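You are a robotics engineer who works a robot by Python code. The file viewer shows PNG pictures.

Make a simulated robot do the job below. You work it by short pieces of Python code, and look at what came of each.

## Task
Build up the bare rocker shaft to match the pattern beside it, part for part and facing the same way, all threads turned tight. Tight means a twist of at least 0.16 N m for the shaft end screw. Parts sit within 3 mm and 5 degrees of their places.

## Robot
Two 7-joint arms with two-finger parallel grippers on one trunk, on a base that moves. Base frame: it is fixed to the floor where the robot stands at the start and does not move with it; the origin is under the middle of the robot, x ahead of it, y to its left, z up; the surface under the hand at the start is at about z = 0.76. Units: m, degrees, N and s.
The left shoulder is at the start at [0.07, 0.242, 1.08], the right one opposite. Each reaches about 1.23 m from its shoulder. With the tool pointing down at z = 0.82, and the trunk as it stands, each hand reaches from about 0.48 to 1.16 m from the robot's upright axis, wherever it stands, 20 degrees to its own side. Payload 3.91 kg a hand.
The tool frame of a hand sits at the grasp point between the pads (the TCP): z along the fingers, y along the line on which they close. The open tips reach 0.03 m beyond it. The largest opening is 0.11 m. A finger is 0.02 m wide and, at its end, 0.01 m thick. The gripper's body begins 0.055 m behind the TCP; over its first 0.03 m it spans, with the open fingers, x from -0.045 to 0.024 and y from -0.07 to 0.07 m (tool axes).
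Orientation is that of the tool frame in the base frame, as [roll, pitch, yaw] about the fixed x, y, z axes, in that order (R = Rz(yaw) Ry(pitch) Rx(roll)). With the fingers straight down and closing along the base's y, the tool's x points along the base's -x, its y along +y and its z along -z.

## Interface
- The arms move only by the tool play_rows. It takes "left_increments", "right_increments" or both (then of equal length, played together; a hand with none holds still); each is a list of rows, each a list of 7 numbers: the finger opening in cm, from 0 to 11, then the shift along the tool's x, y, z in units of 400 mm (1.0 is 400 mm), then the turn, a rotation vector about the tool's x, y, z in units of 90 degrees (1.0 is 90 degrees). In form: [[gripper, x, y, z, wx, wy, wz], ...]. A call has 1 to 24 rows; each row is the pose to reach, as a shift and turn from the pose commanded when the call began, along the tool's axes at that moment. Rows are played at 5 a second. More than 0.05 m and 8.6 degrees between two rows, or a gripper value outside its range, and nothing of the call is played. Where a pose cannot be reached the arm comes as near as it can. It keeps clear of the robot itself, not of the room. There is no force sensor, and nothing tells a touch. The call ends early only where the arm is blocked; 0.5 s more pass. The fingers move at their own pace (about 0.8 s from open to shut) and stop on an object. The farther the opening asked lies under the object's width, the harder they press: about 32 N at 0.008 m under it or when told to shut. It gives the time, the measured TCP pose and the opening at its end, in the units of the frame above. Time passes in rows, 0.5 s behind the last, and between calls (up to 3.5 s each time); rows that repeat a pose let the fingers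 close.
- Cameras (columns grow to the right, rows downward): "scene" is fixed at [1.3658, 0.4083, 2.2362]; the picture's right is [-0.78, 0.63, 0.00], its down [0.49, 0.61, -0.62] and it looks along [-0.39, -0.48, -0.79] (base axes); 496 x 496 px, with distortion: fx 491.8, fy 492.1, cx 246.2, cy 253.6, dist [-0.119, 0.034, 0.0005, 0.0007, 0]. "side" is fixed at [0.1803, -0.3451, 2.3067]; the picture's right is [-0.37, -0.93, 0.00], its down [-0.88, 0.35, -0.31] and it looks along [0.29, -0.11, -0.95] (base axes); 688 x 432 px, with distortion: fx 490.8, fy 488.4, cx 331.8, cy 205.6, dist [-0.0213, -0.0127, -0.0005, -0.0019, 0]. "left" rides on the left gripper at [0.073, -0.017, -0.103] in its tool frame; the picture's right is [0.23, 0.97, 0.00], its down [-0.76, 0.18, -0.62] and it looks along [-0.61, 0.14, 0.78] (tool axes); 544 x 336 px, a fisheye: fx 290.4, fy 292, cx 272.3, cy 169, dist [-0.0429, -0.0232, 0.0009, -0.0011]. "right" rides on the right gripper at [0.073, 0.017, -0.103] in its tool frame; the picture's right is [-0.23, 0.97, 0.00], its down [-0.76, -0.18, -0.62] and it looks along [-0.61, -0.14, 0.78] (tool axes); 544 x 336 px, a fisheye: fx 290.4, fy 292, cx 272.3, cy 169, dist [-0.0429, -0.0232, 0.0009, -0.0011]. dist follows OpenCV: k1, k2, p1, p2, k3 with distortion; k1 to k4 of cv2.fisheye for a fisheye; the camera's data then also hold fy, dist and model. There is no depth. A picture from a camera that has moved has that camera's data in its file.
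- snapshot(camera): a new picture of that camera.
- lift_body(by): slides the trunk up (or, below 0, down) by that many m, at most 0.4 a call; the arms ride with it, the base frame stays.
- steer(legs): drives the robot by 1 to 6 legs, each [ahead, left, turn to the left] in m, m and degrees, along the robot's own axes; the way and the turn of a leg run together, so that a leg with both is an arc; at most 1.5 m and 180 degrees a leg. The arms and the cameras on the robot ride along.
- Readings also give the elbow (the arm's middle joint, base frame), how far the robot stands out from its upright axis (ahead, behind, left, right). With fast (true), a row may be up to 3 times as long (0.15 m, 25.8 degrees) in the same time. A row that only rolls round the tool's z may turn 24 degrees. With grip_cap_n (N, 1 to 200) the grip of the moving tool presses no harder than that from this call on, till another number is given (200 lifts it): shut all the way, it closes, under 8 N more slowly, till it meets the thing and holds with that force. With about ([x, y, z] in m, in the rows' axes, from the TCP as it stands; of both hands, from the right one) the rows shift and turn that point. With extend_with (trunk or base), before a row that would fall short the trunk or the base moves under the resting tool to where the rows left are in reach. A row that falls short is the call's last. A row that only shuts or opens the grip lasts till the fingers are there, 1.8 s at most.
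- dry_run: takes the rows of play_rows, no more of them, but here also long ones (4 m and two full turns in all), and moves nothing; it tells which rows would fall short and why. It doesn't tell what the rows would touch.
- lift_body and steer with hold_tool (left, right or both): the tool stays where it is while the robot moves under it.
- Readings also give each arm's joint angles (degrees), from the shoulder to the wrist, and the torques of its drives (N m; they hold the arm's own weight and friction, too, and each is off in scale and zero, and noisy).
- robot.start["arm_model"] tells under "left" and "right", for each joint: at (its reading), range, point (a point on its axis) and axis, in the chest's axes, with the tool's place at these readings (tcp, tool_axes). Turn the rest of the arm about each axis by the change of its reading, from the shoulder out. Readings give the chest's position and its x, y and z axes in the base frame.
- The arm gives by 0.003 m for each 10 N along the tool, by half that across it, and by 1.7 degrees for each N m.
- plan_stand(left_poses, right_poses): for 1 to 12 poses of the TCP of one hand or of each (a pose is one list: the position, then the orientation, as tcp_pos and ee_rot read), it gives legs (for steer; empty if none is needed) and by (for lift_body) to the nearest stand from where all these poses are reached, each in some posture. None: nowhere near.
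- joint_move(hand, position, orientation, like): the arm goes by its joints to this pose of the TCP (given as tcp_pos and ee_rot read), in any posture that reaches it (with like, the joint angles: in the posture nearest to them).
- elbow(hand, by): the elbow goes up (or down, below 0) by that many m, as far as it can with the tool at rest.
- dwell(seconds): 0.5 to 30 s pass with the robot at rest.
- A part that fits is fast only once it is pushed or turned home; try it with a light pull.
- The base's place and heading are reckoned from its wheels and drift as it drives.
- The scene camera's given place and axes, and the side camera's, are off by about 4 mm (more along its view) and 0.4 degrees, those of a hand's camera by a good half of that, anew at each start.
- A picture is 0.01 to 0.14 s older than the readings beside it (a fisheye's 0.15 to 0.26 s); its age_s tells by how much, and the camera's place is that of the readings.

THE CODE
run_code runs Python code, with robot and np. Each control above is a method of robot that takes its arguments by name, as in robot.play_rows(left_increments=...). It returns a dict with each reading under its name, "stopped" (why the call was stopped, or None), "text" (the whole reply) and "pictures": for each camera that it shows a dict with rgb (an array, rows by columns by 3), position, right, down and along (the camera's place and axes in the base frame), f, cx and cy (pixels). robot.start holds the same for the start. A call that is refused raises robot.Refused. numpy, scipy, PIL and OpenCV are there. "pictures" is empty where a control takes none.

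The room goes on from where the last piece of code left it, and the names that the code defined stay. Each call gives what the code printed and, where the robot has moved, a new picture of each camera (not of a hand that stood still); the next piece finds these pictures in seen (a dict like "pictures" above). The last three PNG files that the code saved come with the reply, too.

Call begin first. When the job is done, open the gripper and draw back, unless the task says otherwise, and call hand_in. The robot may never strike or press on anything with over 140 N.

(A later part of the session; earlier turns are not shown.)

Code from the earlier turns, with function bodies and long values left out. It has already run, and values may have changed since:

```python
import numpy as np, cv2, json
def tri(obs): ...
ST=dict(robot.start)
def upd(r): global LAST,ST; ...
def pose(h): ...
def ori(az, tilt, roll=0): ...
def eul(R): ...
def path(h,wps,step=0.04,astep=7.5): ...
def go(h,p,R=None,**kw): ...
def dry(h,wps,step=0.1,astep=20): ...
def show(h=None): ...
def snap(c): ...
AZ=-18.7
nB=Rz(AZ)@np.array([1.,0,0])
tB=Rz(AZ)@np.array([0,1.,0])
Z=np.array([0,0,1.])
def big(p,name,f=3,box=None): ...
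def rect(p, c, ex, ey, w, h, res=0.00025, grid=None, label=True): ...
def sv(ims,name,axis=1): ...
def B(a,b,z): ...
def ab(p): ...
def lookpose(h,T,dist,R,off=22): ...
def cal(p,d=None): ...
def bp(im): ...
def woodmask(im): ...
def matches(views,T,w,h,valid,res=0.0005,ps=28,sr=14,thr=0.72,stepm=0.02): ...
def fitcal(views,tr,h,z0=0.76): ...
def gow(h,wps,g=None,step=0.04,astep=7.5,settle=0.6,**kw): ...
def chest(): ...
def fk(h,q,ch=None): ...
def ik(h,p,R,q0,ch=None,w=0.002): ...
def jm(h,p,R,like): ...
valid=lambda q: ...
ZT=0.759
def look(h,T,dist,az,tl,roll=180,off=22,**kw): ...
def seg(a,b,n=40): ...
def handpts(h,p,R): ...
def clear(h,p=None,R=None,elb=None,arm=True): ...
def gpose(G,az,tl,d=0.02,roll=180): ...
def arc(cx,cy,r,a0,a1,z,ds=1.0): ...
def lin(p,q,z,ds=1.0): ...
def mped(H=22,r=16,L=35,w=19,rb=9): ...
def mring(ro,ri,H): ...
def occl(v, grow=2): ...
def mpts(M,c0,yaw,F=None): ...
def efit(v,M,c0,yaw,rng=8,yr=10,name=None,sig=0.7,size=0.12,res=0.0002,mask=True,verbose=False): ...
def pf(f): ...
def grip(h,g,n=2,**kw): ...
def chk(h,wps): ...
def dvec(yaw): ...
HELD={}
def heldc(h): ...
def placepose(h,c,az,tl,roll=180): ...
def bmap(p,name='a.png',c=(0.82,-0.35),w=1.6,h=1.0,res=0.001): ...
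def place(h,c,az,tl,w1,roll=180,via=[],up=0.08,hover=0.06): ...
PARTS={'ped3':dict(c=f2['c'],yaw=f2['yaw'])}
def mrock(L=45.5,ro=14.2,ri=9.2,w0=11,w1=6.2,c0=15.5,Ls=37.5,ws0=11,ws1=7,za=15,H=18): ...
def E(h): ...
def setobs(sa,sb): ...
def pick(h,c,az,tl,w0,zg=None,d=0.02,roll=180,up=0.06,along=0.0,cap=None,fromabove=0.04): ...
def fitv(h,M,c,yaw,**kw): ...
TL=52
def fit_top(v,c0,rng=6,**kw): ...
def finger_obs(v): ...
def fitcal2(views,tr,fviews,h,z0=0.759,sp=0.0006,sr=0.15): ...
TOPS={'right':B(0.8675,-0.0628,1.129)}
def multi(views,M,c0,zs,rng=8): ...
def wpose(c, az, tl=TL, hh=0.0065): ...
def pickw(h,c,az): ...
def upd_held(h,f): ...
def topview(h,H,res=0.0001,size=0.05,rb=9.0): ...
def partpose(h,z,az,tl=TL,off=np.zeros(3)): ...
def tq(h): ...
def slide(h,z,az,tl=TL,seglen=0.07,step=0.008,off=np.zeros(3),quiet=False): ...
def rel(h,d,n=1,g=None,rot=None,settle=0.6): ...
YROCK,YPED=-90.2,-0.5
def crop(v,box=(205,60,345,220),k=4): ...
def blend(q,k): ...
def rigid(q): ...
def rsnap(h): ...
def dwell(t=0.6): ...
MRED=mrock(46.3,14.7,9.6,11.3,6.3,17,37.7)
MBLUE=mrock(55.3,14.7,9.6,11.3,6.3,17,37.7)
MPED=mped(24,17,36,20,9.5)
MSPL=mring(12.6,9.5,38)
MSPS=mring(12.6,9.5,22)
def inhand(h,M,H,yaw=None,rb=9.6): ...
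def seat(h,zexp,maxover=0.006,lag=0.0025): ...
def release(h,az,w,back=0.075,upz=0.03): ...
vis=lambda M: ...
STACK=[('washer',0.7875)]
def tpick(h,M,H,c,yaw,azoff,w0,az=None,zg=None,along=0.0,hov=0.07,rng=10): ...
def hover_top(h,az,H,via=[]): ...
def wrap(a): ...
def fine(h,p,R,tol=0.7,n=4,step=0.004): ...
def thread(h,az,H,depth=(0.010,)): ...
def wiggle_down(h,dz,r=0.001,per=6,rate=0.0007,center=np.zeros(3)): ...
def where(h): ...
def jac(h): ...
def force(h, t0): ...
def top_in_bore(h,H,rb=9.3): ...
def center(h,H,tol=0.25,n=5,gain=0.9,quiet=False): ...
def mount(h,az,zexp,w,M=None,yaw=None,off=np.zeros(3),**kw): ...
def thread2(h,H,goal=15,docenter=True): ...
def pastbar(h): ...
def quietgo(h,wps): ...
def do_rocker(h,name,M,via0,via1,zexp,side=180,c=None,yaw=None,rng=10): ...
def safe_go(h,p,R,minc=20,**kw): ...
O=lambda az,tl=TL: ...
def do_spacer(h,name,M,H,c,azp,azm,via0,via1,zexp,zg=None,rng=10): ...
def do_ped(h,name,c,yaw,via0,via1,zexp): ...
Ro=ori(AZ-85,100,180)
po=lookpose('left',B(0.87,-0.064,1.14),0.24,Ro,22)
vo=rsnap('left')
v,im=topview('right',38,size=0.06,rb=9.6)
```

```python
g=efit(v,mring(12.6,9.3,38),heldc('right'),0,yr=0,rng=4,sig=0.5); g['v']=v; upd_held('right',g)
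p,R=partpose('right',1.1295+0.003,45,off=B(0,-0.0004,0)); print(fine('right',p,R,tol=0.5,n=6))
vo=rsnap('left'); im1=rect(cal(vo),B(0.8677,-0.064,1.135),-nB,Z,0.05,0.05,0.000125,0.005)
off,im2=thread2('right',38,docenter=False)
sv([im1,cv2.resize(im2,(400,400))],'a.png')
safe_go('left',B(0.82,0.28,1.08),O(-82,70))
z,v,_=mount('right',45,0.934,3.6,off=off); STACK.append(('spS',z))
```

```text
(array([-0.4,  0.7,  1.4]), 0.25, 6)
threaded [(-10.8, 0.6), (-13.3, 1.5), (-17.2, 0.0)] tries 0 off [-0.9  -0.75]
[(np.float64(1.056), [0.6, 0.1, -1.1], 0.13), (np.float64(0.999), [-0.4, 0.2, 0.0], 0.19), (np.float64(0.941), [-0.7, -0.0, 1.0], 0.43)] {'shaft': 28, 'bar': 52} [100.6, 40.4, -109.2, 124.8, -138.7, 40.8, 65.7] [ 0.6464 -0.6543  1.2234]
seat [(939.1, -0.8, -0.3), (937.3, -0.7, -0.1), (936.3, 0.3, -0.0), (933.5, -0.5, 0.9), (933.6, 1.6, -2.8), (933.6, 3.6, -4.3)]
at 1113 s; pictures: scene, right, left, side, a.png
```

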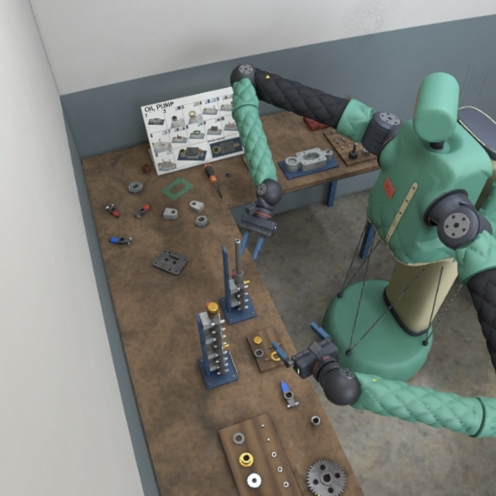

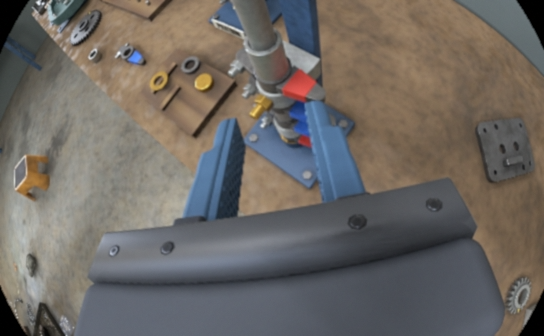

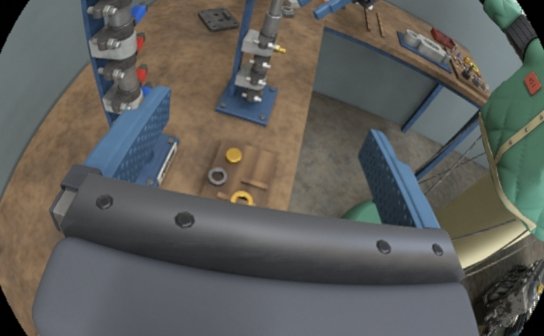

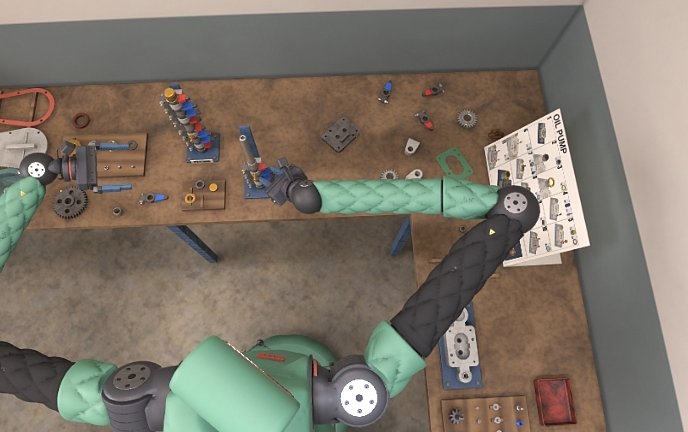

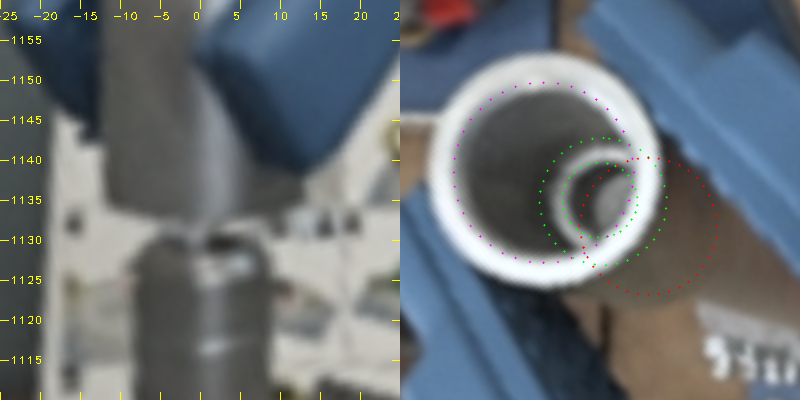

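```python
f2=do_rocker('right','red2',MRED,[(B(0.82,-0.27,1.02),O(40)),(B(1.02,-0.60,0.95),O(25))],[(B(1.0,-0.52,0.97),O(40)),(B(0.90,-0.28,1.08),O(85))],0.972,c=B(1.086,-0.637,ZT),yaw=-157,rng=12)
```

```text
fit ab [ 1.087 -0.64   0.759] yaw -151.4 s 0.69 vis 0.96 moved [ 1. -3.  0.]
pick err (array([ 1.1, -0.7, -0. ]), 0.53) {'bench': 30} width 0.0294
inhand s 0.80 moved [-0.6 -0.4  0. ] yaw -152.6 s 0.52 off [0.5 0.1 0. ] dyaw 178.7
top (array([ 0.3, -0.4,  0.6]), 0.46, 4)
threaded [(-10.7, 0.3), (-13.3, -3.4), (-17.7, -1.0)] tries 0 off [ 0.45 -0.3 ]
[(np.float64(1.045), [0.4, -0.8, 1.0], 0.45), (np.float64(0.979), [0.3, 1.2, 0.4], 0.32)] {'shaft': 30, 'bar': 24} [98.1, 42.6, -103.0, 110.9, -54.9, 35.8, -42.8] [ 0.6355 -0.6677  1.2108]
seat [(978.2, 0.5, -1.2), (976.9, 1.2, -1.1), (973.4, -0.3, -1.1), (972.0, 0.3, -0.8), (968.7, -1.0, -0.8), (968.9, 1.3, -4.3), (968.9, 3.2, -6.4)]
mounted ab [ 0.8679 -0.0637  0.9689] yaw -90.2 s 0.59 vis 1.00
at 1174 s; pictures: scene, right, side, a.png
```

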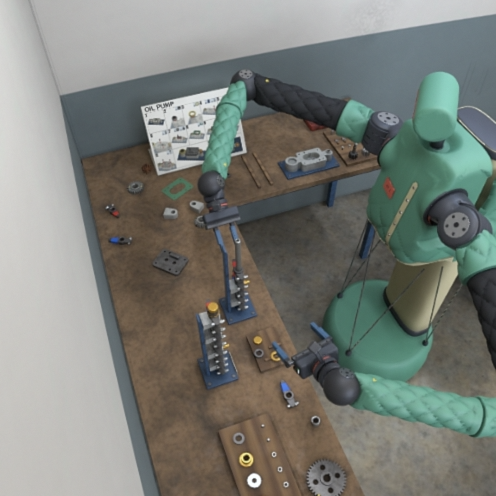

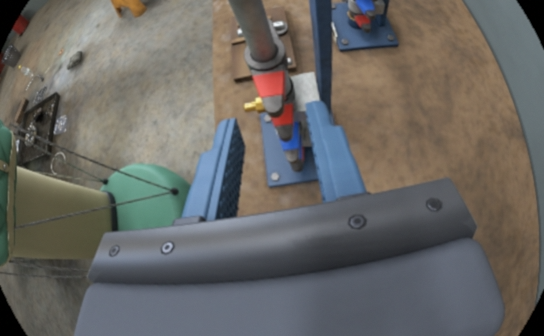

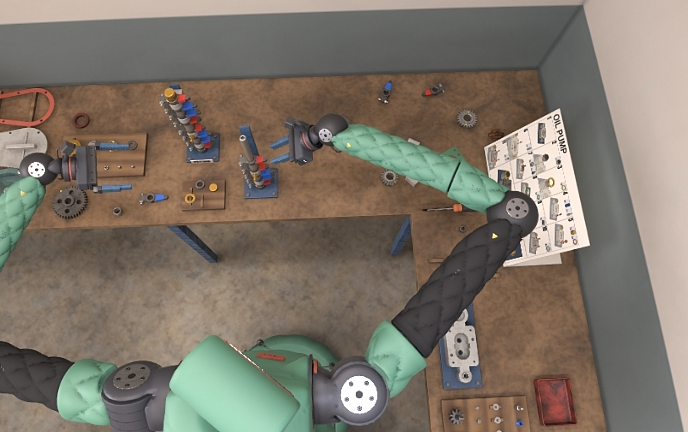

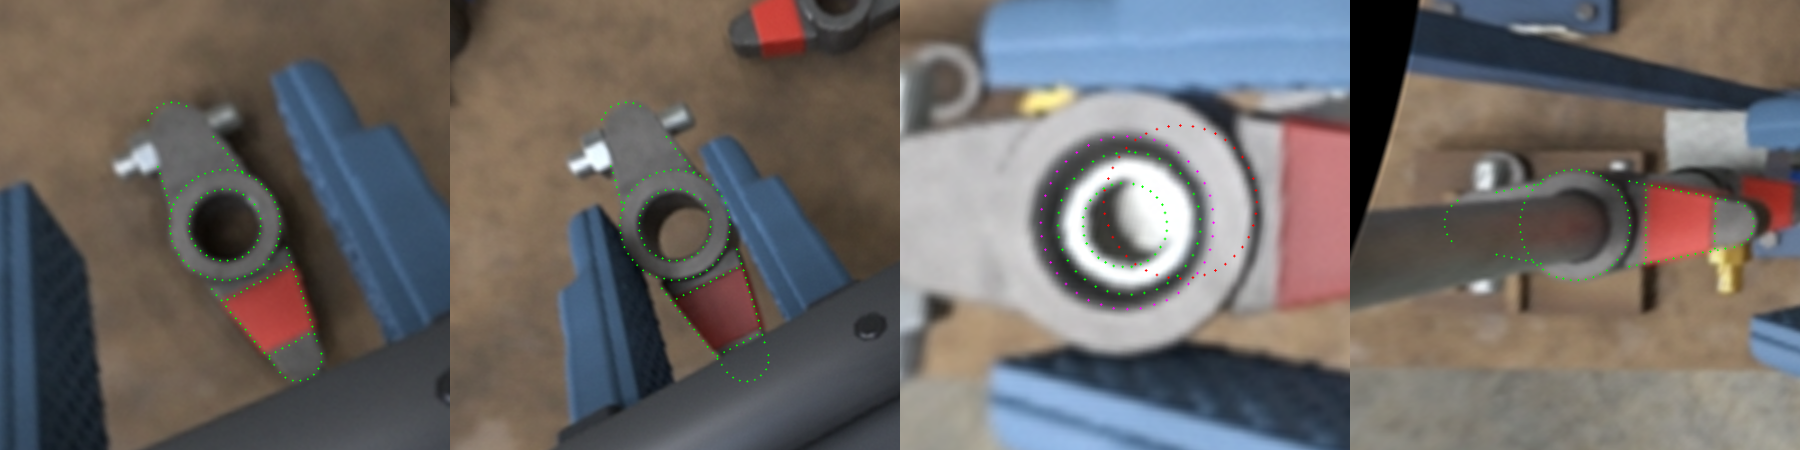

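```python
def restage(h,M,c,yaw,azoff,tl,w0,dest,dyaw,via0,via1,along=0.0):
    quietgo(h,via0); a=yaw+azoff
    p,R=gpose(c+0.016*Z,a,tl); safe_go(h,p+0.07*Z,R,g=w0)
    f=fitv(h,M,c,yaw,rng=12)
    if f['s']<0.55: sv(f['im'],'a.png'); raise RuntimeError('poor fit')
    pick(h,f['c'],f['yaw']+azoff,tl,w0,along=along); quietgo(h,via1)
    place(h,dest,dyaw+azoff,tl,w0,up=0.08); return f
SG=B(0.85,-0.27,ZT)
f=restage('right',MPED,PARTS['ped4']['c'],131,0,10,5.4,SG,0,[(B(0.88,-0.30,1.02),O(90,35)),(B(0.88,-0.55,0.92),O(125,10))],[(B(0.87,-0.42,0.88),O(60,10))],along=0.004)
f2=do_ped('right','ped4',SG,0,[],[(B(0.80,-0.24,1.05),O(5))],0.9875)
```

```text
fit ab [ 0.8763 -0.5885  0.759 ] yaw 132.1 s 0.94 vis 1.00 moved [-1.   1.3  0. ]
pick err (array([-0. ,  1.5,  0.9]), 0.3) {'bench': 83} width 0.0369
hover {}
down (array([-0.1,  1.3,  0.5]), 0.22) [95.0, 45.3, -116.1, 115.2, -107.5, 65.1, 74.3]
fit ab [ 0.8499 -0.27    0.759 ] yaw 0.3 s 0.96 vis 1.00 moved [-0.1 -0.   0. ]
right hand would fall short: row 2 (row 2: joint 3, 5 at its end (1 is at the shoulder); short by 0.024 m and 1.0 degrees; another posture of the arm reaches the last pose; with extend_with the robot looks for a place from which the rows are in reach)
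Traceback (most recent call last):
  File "code80", line 4, in do_ped
    f,g=tpick(h,MPED,24,c,yaw,0,5.4,along=-0.002)
        ~~~~~^^^^^^^^^^^^^^^^^^^^^^^^^^^^^^^^^^^^
  File "code68", line 11, in tpick
    w=pick(h,f['c'],a,TL,w0,zg=zg,along=along,up=0.07,fromabove=0.045)
  File "code41", line 5, in pick
    chk(h,[(p+fromabove*Z,R),(p,R),(p+up*Z,R)])
    ~~~^^^^^^^^^^^^^^^^^^^^^^^^^^^^^^^^^^^^^^^^
  File "code30", line 6, in chk
    if 'every row is in reach' not in t: print(t); raise RuntimeError('unreachable')
                                                   ^^^^^^^^^^^^^^^^^^^^^^^^^^^^^^^^^
RuntimeError: unreachable
at 1205 s; pictures: scene, right, side
```

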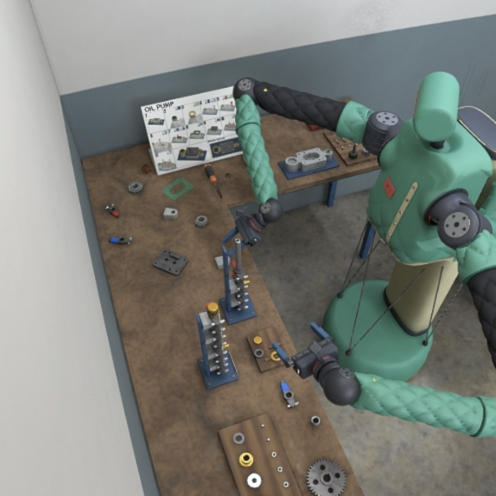

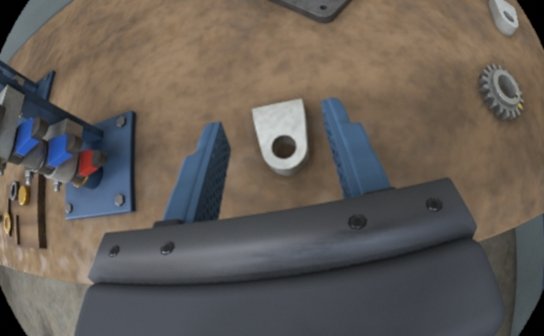

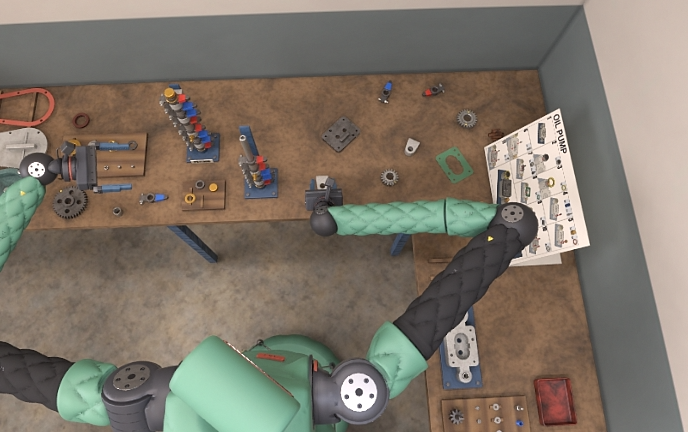

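```python
show('right'); print(E('right'))
r=upd(robot.elbow(hand='right',by=-0.14)); dwell(); show('right'); print(E('right'),clear('right'))
f2=do_ped('right','ped4',SG,0,[],[(B(0.80,-0.24,1.05),O(5))],0.9875)
```

```text
right [np.float64(0.6895621458879116), np.float64(-0.52089771945989), np.float64(0.8591802670963338)] [np.float64(-179.36801999775915), np.float64(-51.9019192157593), np.float64(-19.070277580714617)] w 0.0536 q [92.7, 51.8, -117.5, 133.2, -162.0, 73.0, 102.2] elb [0.3104, -0.8804, 1.1579]
[ 0.5763 -0.7344  1.1579]
right [0.6897, -0.5202, 0.8584] [-179.4, -51.9, -19.0] w 0.0536 q [65.0, 55.2, -85.9, 133.1, -163.7, 78.4, 84.4] elb [0.253, -0.8812, 1.0155]
[ 0.5222 -0.7536  1.0155] {}
fit ab [ 0.8503 -0.2703  0.759 ] yaw 0.2 s 0.96 vis 1.00 moved [ 0.3 -0.3  0. ]
right hand would fall short: row 2 (row 2: joint 3, 5 at its end (1 is at the shoulder); short by 0.024 m and 1.0 degrees; another posture of the arm reaches the last pose; with extend_with the robot looks for a place from which the rows are in reach)
Traceback (most recent call last):
  File "code80", line 4, in do_ped
    f,g=tpick(h,MPED,24,c,yaw,0,5.4,along=-0.002)
        ~~~~~^^^^^^^^^^^^^^^^^^^^^^^^^^^^^^^^^^^^
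  File "code68", line 11, in tpick
    w=pick(h,f['c'],a,TL,w0,zg=zg,along=along,up=0.07,fromabove=0.045)
  File "code41", line 5, in pick
    chk(h,[(p+fromabove*Z,R),(p,R),(p+up*Z,R)])
    ~~~^^^^^^^^^^^^^^^^^^^^^^^^^^^^^^^^^^^^^^^^
  File "code30", line 6, in chk
    if 'every row is in reach' not in t: print(t); raise RuntimeError('unreachable')
                                                   ^^^^^^^^^^^^^^^^^^^^^^^^^^^^^^^^^
RuntimeError: unreachable
at 1210 s; pictures: scene, side
```

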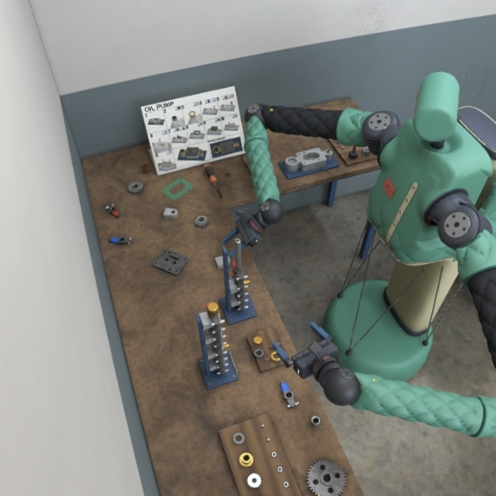

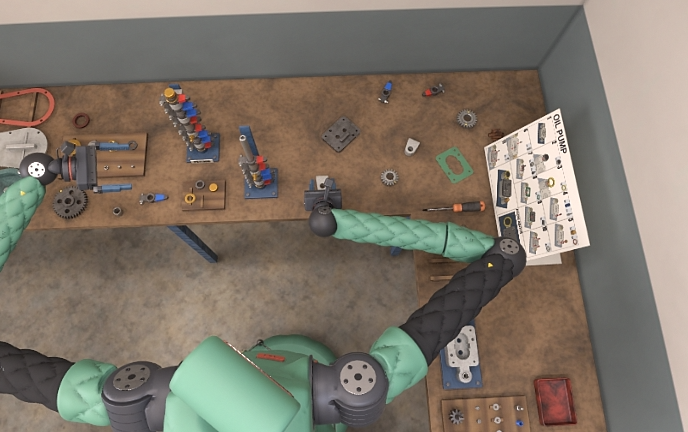

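```python
r=upd(robot.elbow(hand='right',by=0.08)); dwell()
r=upd(robot.lift_body(by=-0.10,hold_tool='both')); dwell(); print(r['stopped'],ST['chest position'],ST['right_joint angles'],E('right'),E('left'))
f2=do_ped('right','ped4',SG,0,[],[(B(0.80,-0.24,1.05),O(5))],0.9875)
```

```text
None [0.121, -0.129, 1.0578] [88.5, 55.4, -99.4, 136.6, -151.4, 79.2, 89.8] [ 0.5521 -0.7531  1.0447] [0.3726 0.6711 0.9834]
fit ab [ 0.8509 -0.2698  0.759 ] yaw 0.3 s 0.97 vis 1.00 moved [0.9 0.2 0. ]
pick err (array([1.5, 1.7, 0.1]), 0.33) {'bench': 29} width 0.0358
inhand s 0.93 moved [-0.4  0.1  0. ] yaw -0.0 s 0.81 off [-0. -0.  0.] dyaw -0.4
top (array([ 0.2, -0.1,  1.3]), 0.52, 1)
[(-10.0, -0.8), (-11.4, -5.3), (-11.4, -13.4), (-12.2, -8.1), (-11.7, -1.3), (-12.1, -7.9), (-12.0, -5.9), (-12.4, -13.8), (-11.5, -9.4), (-12.3, -4.4), (-11.7, -10.8)]
Traceback (most recent call last):
  File "code89", line 4, in <module>
    f2=do_ped('right','ped4',SG,0,[],[(B(0.80,-0.24,1.05),O(5))],0.9875)
  File "code80", line 6, in do_ped
    v,im=hover_top(h,az,24); off,im2=thread2(h,24); pastbar(h)
                                     ~~~~~~~^^^^^^
  File "code77", line 13, in thread2
    if tries>5: print(log); raise RuntimeError('stuck at seam')
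                            ^^^^^^^^^^^^^^^^^^^^^^^^^^^^^^^^^^^
RuntimeError: stuck at seam
at 1276 s; pictures: scene, right, side
```

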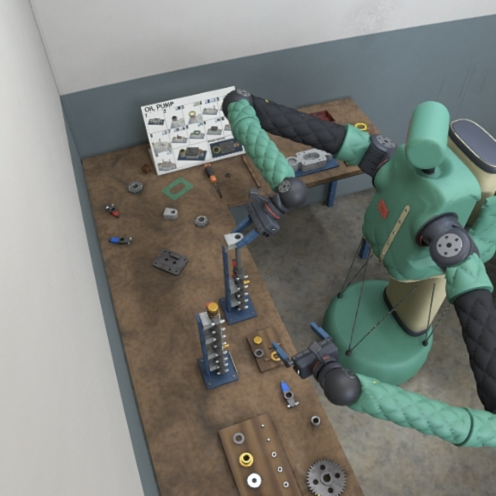

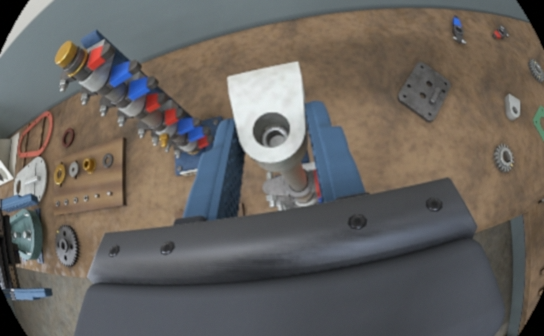

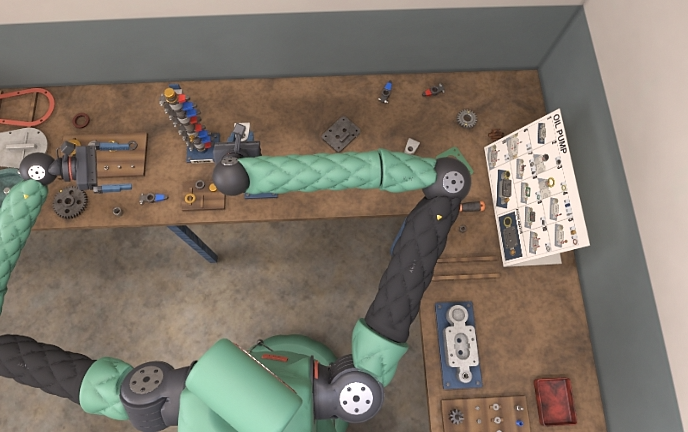

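```python
def probe(h,H,amp=0.0016):
    t0=tq(h); res=[]
    for ax in (nB,tB):
        os_=[]
        for d in (amp,-2*amp,amp):
            rel(h,d*ax,2,settle=0.5); o,f=top_in_bore(h,H); os_.append(o); print(np.round(ab(d*ax)*1000,1),o,where(h),force(h,t0))
        res.append(os_)
    return res
print(where('right')); g=inhand('right',MPED,24,0); res=probe('right',24); sv(g['im'],'a.png')
```

```text
[  0.2  -1.6 -10. ]
inhand s 0.94 moved [ 0.2 -0.1  0. ] yaw -0.2 s 0.83 off [ 0.1 -0.1  0. ] dyaw -0.1
[1.6 0.  0. ] [1.63 0.3 ] [ -0.1  -0.4 -10.8] [ 1.8  1.5 -0.3]
[-3.2 -0.  -0. ] [0.02 0.54] [ -0.4  -0.6 -11.7] [-3.7 -0.3  0.2]
[1.6 0.  0. ] [0.32 0.73] [ -0.3  -0.5 -11.4] [ 0.1  1.3 -0.3]
[-0.   1.6  0. ] [0.22 0.7 ] [ -0.5  -0.2 -10.9] [-1.5  5.4  0.1]
[ 0.  -3.2 -0. ] [-0.39 -0.45] [  0.1  -1.4 -10.7] [-1.6 -1.8 -0.4]
[-0.   1.6  0. ] [-0.39  0.36] [ -0.2  -0.  -10.5] [ 0.5 -0.1 -0. ]
at 1285 s; pictures: scene, side, a.png
```

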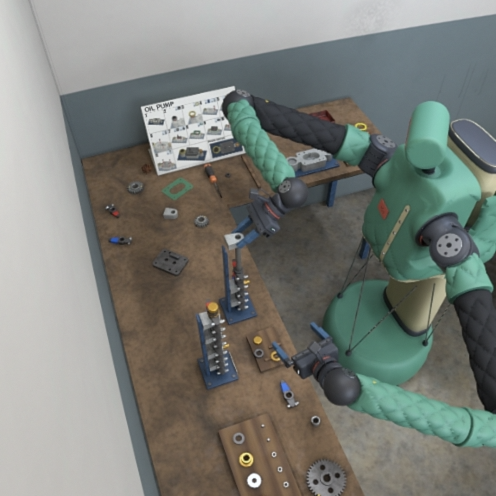

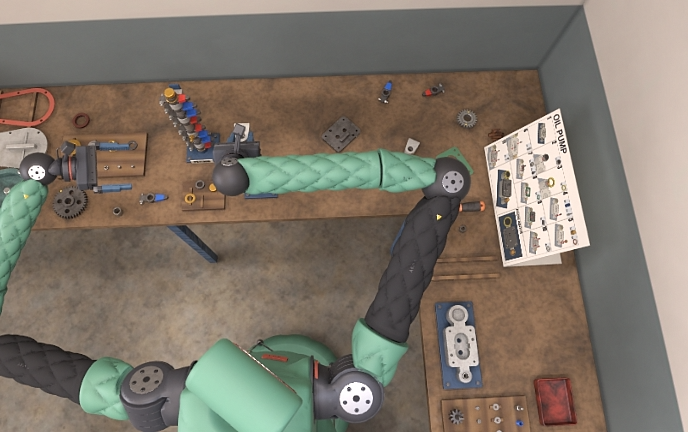

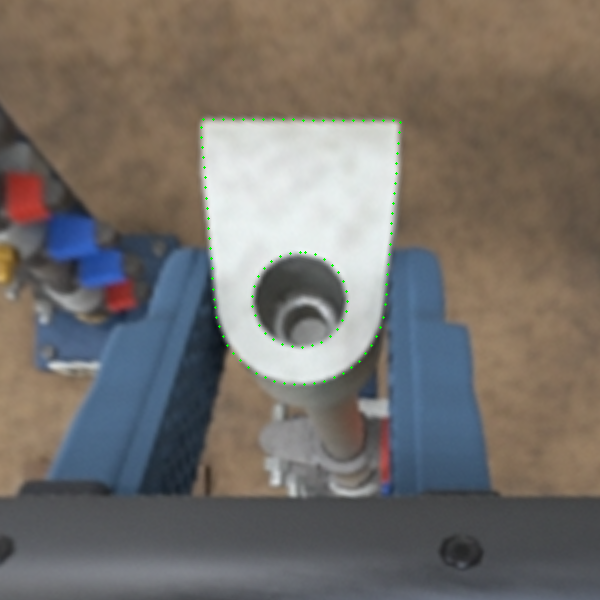

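```python
def center(h,H,tol=0.25,n=5,gain=0.8,quiet=False,tgt=np.zeros(2)):
    for i in range(n):
        o,f=top_in_bore(h,H); o=o-tgt
        if np.abs(o).max()<tol or i==n-1 or f['s']<0.6: break
        rel(h,-gain*B(o[0],o[1],0)/1000,1,settle=0.5)
    if not quiet: print('centred',o,round(f['s'],2),i)
    return o,f
def probe_mid(h,H,amp=0.0016):
    mid=[]
    for k,ax in enumerate((nB,tB)):
        os_=[]
        for d in (amp,-2*amp,amp):
            rel(h,d*ax,2,settle=0.5); os_.append(top_in_bore(h,H)[0][k])
        mid.append((os_[0]+os_[1])/2)
    print('play mid',mid); return np.array(mid)
def seam(h,H,t0,tgt=np.zeros(2),goal=15,docenter=True):
    tries=0; offs=[]; log=[]
    if docenter: center(h,H,tol=0.3,n=4,quiet=True,tgt=tgt)
    while True:
        rel(h,-0.002*Z,1,settle=0.5); w=where(h); F=force(h,t0); log.append((float(w[2]),float(F[2])))
        if w[2]<-goal+1 and F[2]>-8: offs.append(w[:2]); break
        if F[2]<-6:
            tries+=1; rel(h,0.005*Z,2)
            if tries>4: print(log); raise RuntimeError('stuck at seam')
            if docenter:
                center(h,H,tol=0.4,n=3,quiet=True,tgt=tgt); tgt=probe_mid(h,H); center(h,H,tol=0.25,n=5,quiet=True,tgt=tgt)
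            else: a=tries*2.4; rel(h,B(np.cos(a),np.sin(a),0)*0.0006,1)
        elif docenter and w[2]>-11.5: center(h,H,tol=0.35,n=3,quiet=True,tgt=tgt)
    v,im=topview(h,H,rb=9.6); offs.append(where(h)[:2]); o=np.mean(offs,0)
    print('threaded',log,'tries',tries,'off',o); return B(o[0],o[1],0)/1000*0.7,im
def thread2(h,H,goal=15,docenter=True):
    w=where(h); t0=tq(h)
    for k in range(3):
        rel(h,(-7-w[2])/1000*Z,5); w=where(h); F=force(h,t0)
        if w[2]<-4.8 and F[2]>-5: break
        print('on chamfer',w,F); rel(h,0.009*Z,3); w=where(h); rel(h,-B(w[0],w[1],0)/1000,1); w=where(h)
    else: raise RuntimeError('did not go on')
    return seam(h,H,t0,goal=goal,docenter=docenter)
t0=tq('right'); off,im2=seam('right',24,t0,tgt=np.array([0.7,0.14])); pastbar('right')
az=wrap(YPED-HELD['right']['dyaw'])
z,v,f2=mount('right',az,0.9875,4.8,vis(MPED),0,off=off); STACK.append(('ped4',z)); sv(f2['im'],'a.png')
```

```text
threaded [(-12.5, 0.7), (-15.0, 0.3)] tries 0 off [ 0.85 -1.4 ]
bar [(-19.7, 0.4), (-25.2, 0.5), (-29.7, 0.4), (-33.6, -0.5), (-40.5, 0.2)]
[(np.float64(1.042), [0.4, -0.1, 0.6], 0.38), (np.float64(0.994), [-0.5, -0.2, 1.0], 0.23)] {'shaft': 33, 'bar': 78} [103.1, 29.7, -92.3, 124.7, -130.6, 91.5, 94.9] [ 0.6914 -0.5701  1.1641]
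seat [(993.3, -0.1, 0.1), (990.8, -0.6, -0.1), (989.0, -0.4, 0.7), (987.6, 0.2, -0.7), (987.0, 1.6, -3.1), (987.4, 4.0, -6.3)]
mounted ab [ 0.8656 -0.0648  0.9874] yaw -0.5 s 0.77 vis 1.00
at 1312 s; pictures: scene, right, side, a.png
```

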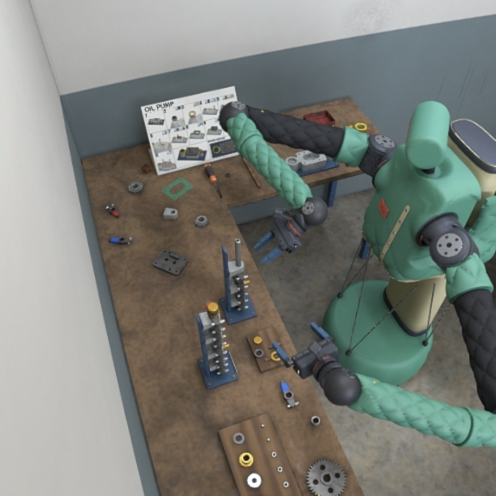

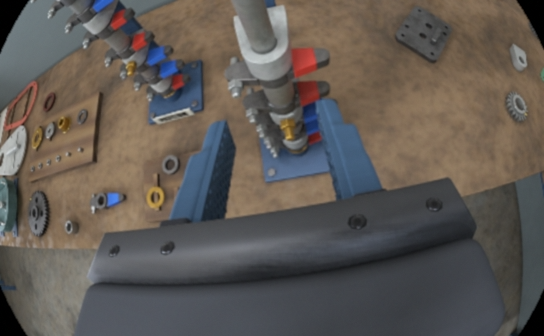

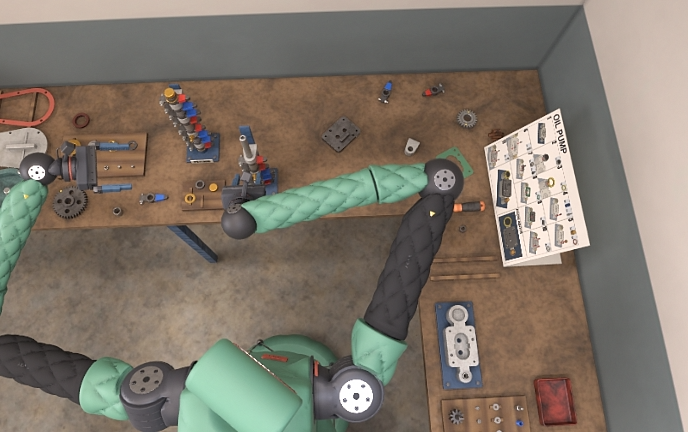

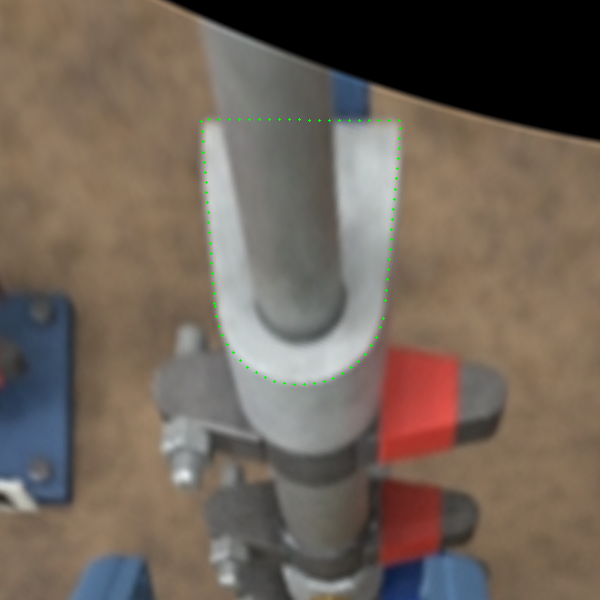

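```python
f=restage('right',MBLUE,B(1.198,-0.513,ZT),-21,180,-10,4.6,SG,-90,[(B(0.78,-0.22,1.08),O(15)),(B(0.95,-0.40,0.98),O(70,15)),(B(1.10,-0.48,0.92),O(145,-5))],[(B(1.05,-0.42,0.88),O(125,-10))])
sv(f['im'],'b.png')
f2=do_rocker('right','blue2',MBLUE,[],[(B(0.86,-0.26,1.08),O(90))],1.0115,c=SG,yaw=-90)
```

```text
fit ab [ 1.1957 -0.5113  0.759 ] yaw -24.5 s 0.66 vis 1.00 moved [-2.3  1.7  0. ]
pick err (array([-0.5,  1.5,  0.2]), 0.37) {'wallA': 37, 'bench': 82} width 0.0295
hover {'shaft': 75, 'bar': 76}
down (array([ 0.2, -0.2,  1.8]), 0.36) [93.1, 43.9, -101.6, 113.1, -95.8, 89.6, -20.8]
fit ab [ 0.8514 -0.2693  0.759 ] yaw -90.4 s 0.78 vis 0.88 moved [1.4 0.7 0. ]
pick err (array([-0.4, -1.7, -1.7]), 0.25) {'poster': 86, 'bench': 28} width 0.0297
inhand s 0.97 moved [ 0.2 -1.2  0. ] yaw -91.2 s 0.63 off [0.1 0.3 0. ] dyaw 179.8
top (array([ 0.1,  0.5, -1.3]), 0.21, 3)
threaded [(-8.0, 0.1), (-11.8, 0.4), (-12.7, 0.3), (-14.0, 0.2), (-16.2, 0.2)] tries 0 off [-0.05 -0.6 ]
[(np.float64(1.066), [0.3, -0.4, -2.0], 0.22), (np.float64(1.018), [0.9, 0.6, 1.3], 0.41)] {'shaft': 34, 'bar': 27} [92.7, 42.9, -80.6, 110.2, -62.6, 52.2, -28.3] [ 0.6327 -0.6733  1.0816]
seat [(1017.2, -0.3, -0.0), (1014.6, -0.9, -0.0), (1013.7, 0.2, -0.3), (1012.4, 0.9, -1.1), (1011.4, 1.9, -2.7)]
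mounted ab [ 0.868  -0.065   1.0114] yaw -89.9 s 0.65 vis 1.00
at 1393 s; pictures: scene, right, side, b.png, a.png
```

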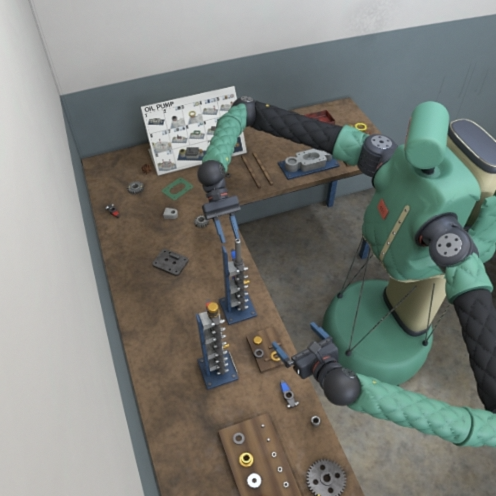

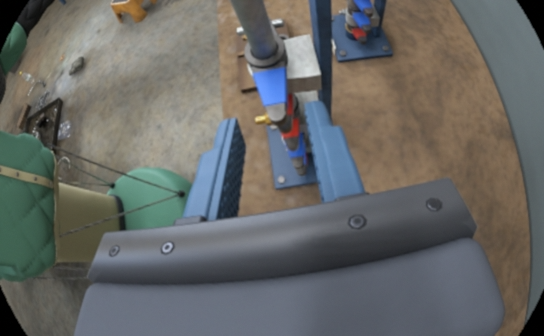

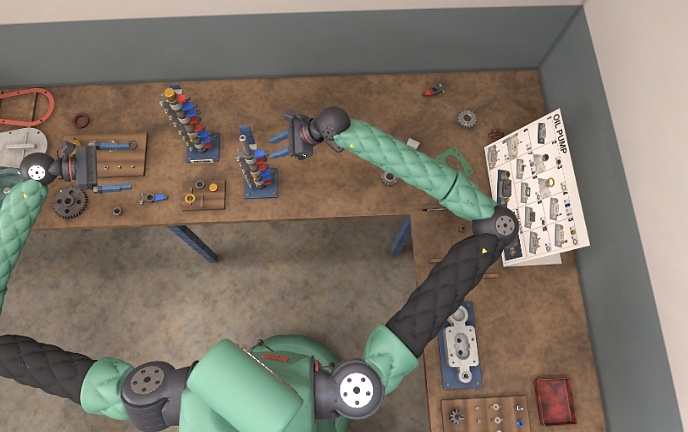

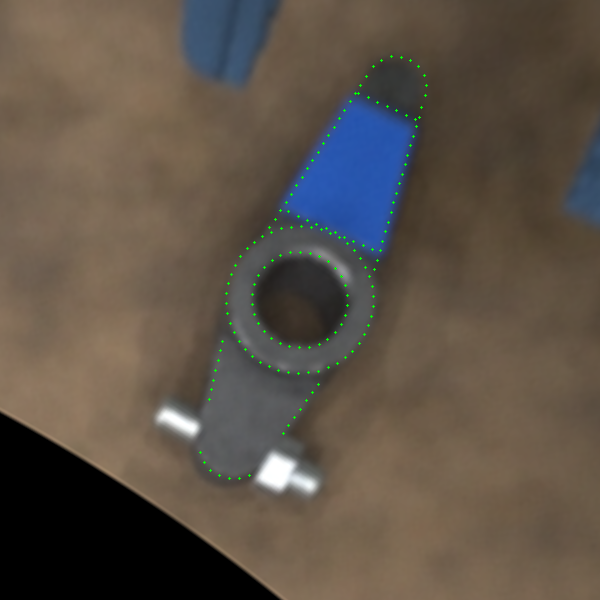

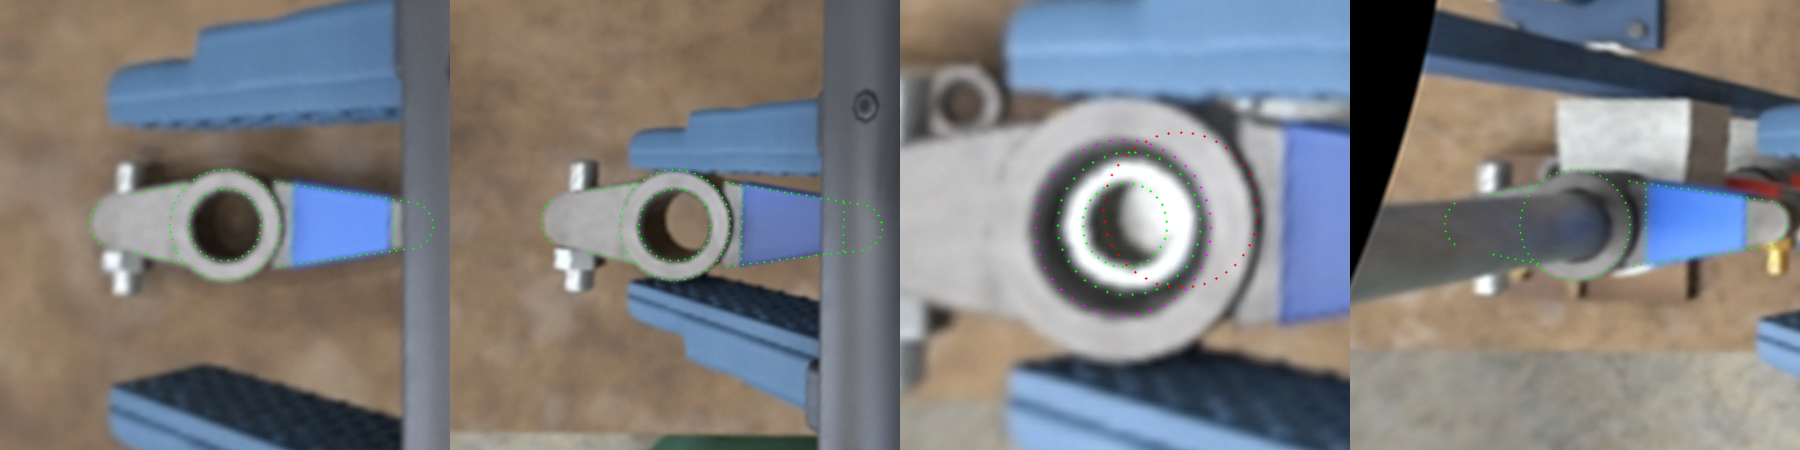

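```python
safe_go('right',B(0.86,-0.36,1.08),O(70,45))
r=upd(robot.lift_body(by=0.07,hold_tool='both')); dwell()
safe_go('left',B(0.83,0.18,1.20),O(-85),g=4.4)
VL=[]; T=TOPS['right']
for az,tl,off in [(-90,TL,B(0,0.01,0.05)),(-90,75,B(0,0.045,0.03)),(-50,TL,B(-0.01,0.01,0.05)),(-90,35,B(0,0.0,0.05)),(-90,TL,B(0,0.0,0.04))]:
    p,R=gpose(T+off,az,tl); safe_go('left',p,R,minc=15); dwell(.5); VL.append(rsnap('left')); print(ST['left_joint angles'])
F=[fit_top(q,T) for q in VL]
for g in F: print(pf(g))
X,res=tri([(cal(q),g['uv']) for q,g in zip(VL,F)]); print(ab(X),res); sv([g['im'] for g in F],'a.png')
```

```text
[78.3, 41.3, -52.6, 109.2, -69.5, 72.3, -22.3]
[62.2, 44.9, -41.7, 111.8, -60.1, 57.2, -34.2]
[85.8, 45.3, -60.5, 123.0, -103.0, 67.6, 29.6]
[87.4, 38.0, -60.1, 106.5, -72.5, 84.0, -18.0]
[78.5, 40.9, -54.0, 109.2, -69.7, 71.3, -22.3]
ab [ 0.8679 -0.0643  1.1295] yaw 0.0 s 0.85 vis 1.00
ab [ 0.8679 -0.0636  1.1295] yaw 0.0 s 0.87 vis 1.00
ab [ 0.8676 -0.064   1.1295] yaw 0.0 s 0.86 vis 1.00
ab [ 0.8676 -0.0646  1.1295] yaw 0.0 s 0.67 vis 1.00
ab [ 0.8666 -0.0643  1.1295] yaw 0.0 s 0.79 vis 1.00
[ 0.8675 -0.0645  1.1288] [array([0.4, 0.2]), array([0.4, 0. ]), array([ 0.5, -0. ]), array([0.1, 0.3]), array([-1.4, -0.2])]
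at 1414 s; pictures: scene, right, left, side, a.png
```

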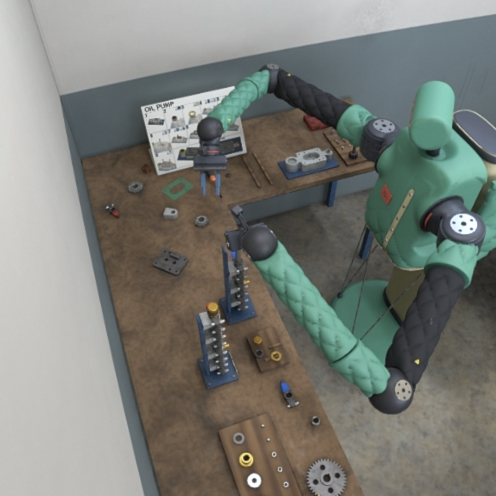

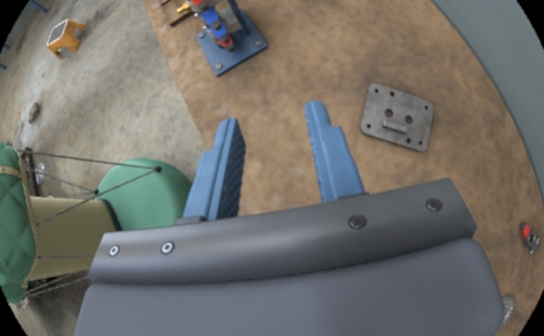

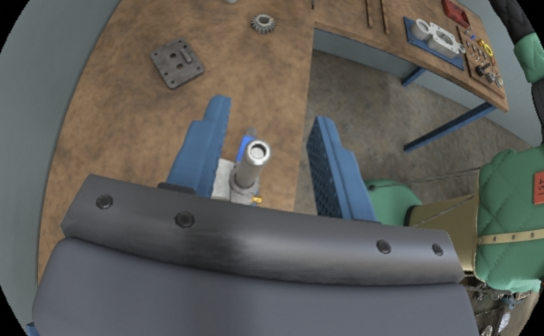

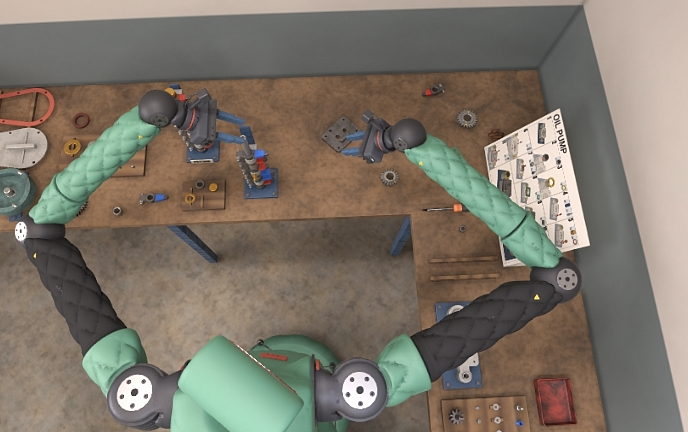

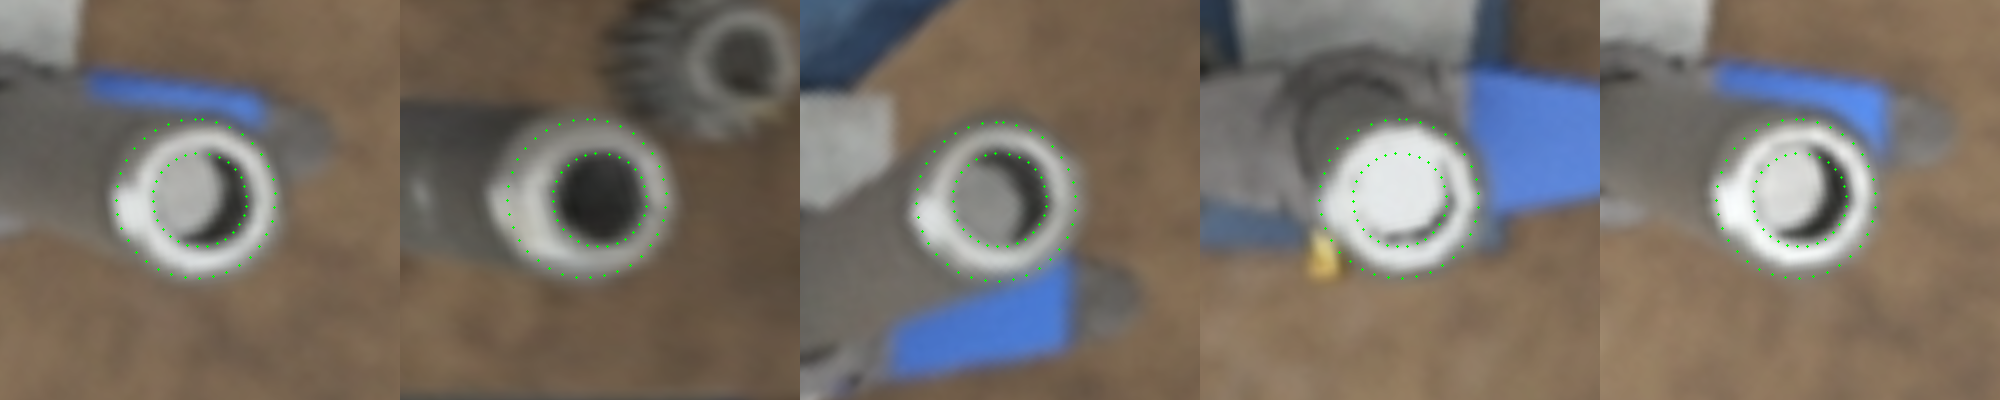

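```python
TOPS['left']=B(0.8677,-0.0642,1.129)
do_spacer('left','spL',MSPS,22,B(0.798,0.407,ZT),-65,-70,[(B(0.82,0.15,1.20),O(-80)),(B(0.80,0.40,1.0),O(-65))],[(B(0.80,0.30,1.08),O(-70))],1.0295)
```

```text
fit ab [0.7967 0.4063 0.759 ] yaw 0.0 s 0.99 vis 1.00 moved [-1.3 -0.7  0. ]
pick err (array([-0.7, -0.3,  0.2]), 0.19) {'bench': 30} width 0.0246
inhand s 0.86 moved [ 0.8 -0.6  0. ]
top (array([ 0.3,  0.6, -0.4]), 0.24, 3)
threaded [(-8.1, -2.5), (-10.4, -2.6), (-12.7, -1.0), (-14.1, -3.4)] tries 0 off [-0.3  -0.05]
[(np.float64(1.076), [-0.2, 0.0, -0.8], 0.16), (np.float64(1.036), [2.1, 0.5, 1.8], 0.24)] {'shaft': 32, 'bar': 41} [69.3, 45.3, -57.7, 119.9, -94.8, 59.6, -0.1] [0.608  0.5199 1.0056]
seat [(1036.4, 0.2, 0.2), (1033.4, -0.7, 0.4), (1032.4, 0.3, 0.1), (1030.5, 0.4, -0.3), (1029.1, 1.0, -0.9), (1029.0, 2.9, -3.9)]
at 1469 s; pictures: scene, left, side, a.png
```

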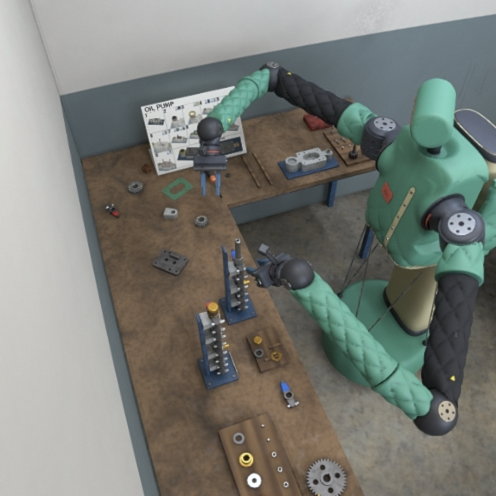

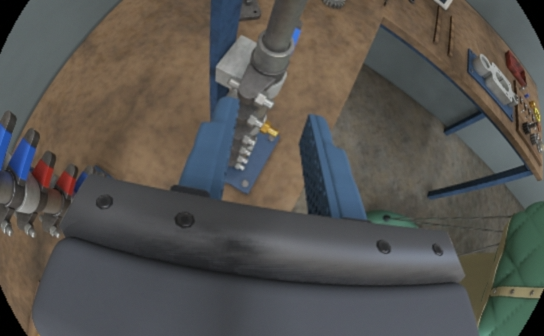

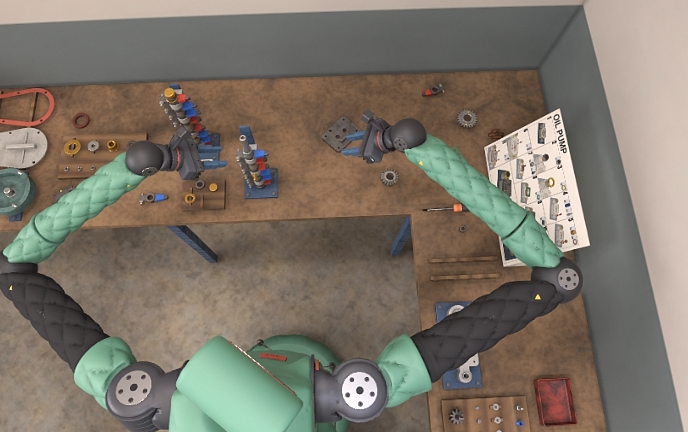

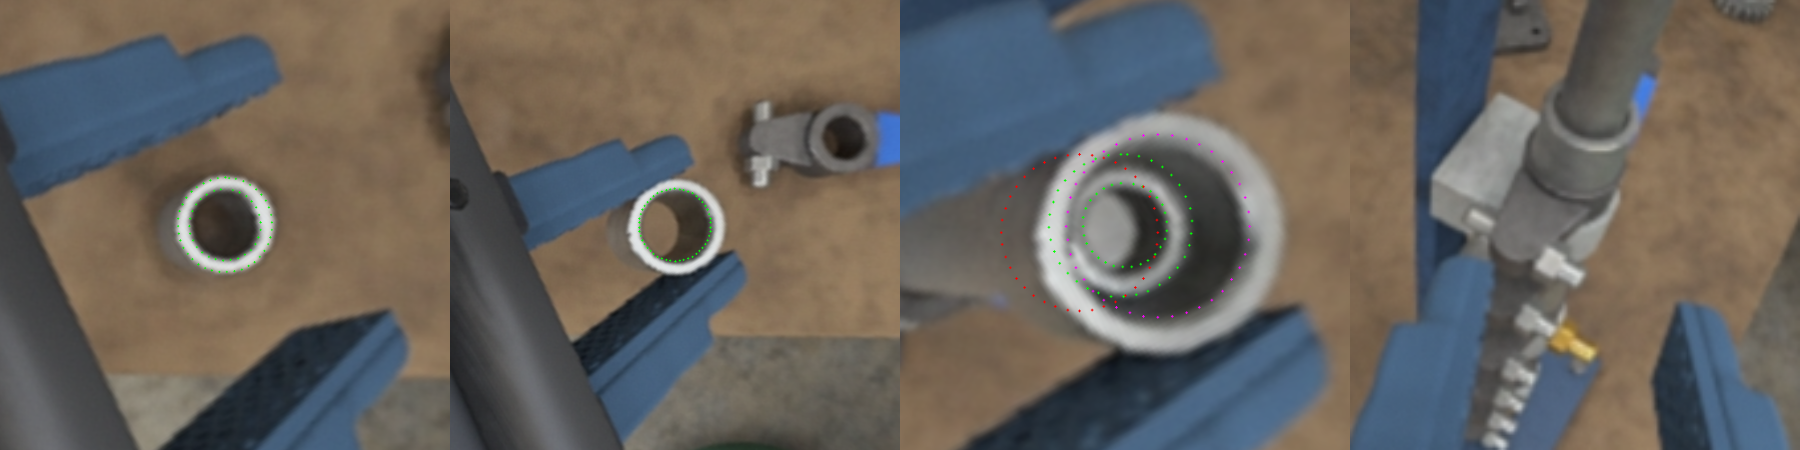

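```python
def release(h,az,w,back=0.075,upz=0.03):
    rel(h,0.002*Z,1); grip(h,w,3); v=rsnap(h); l=0.022 if h=='left' else 0.004
    p,R=pose(h); gow(h,[(p+l*Z,R),(p-back*dvec(az)+max(upz,l+0.02)*Z,R)],step=0.01); return v
f2=do_rocker('left','blueL',MBLUE,[(B(0.82,0.20,1.08),O(-80)),(B(0.83,0.33,0.95),O(-90))],[(B(0.83,0.25,1.08),O(-90))],1.0515,side=0,c=B(0.837,0.304,ZT),yaw=-90.5)
```

```text
fit ab [0.8389 0.2998 0.759 ] yaw -90.0 s 0.79 vis 1.00 moved [ 1.9 -4.2  0. ]
pick err (array([-0.5, -1.4,  0.7]), 0.23) {'bench': 30} width 0.0297
inhand s 0.94 moved [ 0.  -0.2  0. ] yaw -89.9 s 0.65 off [0.1 0.5 0. ] dyaw 0.2
top (array([-0.6,  0.2, -0.7]), 0.18, 3)
play mid [np.float64(0.09000000000000002), np.float64(0.155)]
play mid [np.float64(0.48000000000000004), np.float64(-0.035)]
threaded [(-8.6, 0.2), (-10.5, 0.1), (-12.1, -4.4), (-11.9, -8.9), (-12.0, -1.8), (-12.1, -6.2), (-10.3, -0.0), (-11.8, -2.2), (-15.7, 0.3)] tries 2 off [ 0.55 -0.1 ]
[(np.float64(1.058), [0.0, -0.9, 2.1], 0.23)] {'shaft': 33, 'bar': 38, 'pattern': 79} [71.5, 42.4, -56.2, 111.4, -73.5, 66.9, -26.4] [0.6266 0.4961 1.0109]
seat [(1057.0, -0.4, 0.5), (1056.2, 0.7, 0.2), (1054.1, 0.6, 0.2), (1051.6, 0.2, 0.0), (1050.7, 1.2, -2.6), (1051.2, 3.7, -5.4)]
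mounted ab [ 0.8682 -0.0637  1.0512] yaw -90.9 s 0.46 vis 1.00
at 1556 s; pictures: scene, left, side, a.png
```

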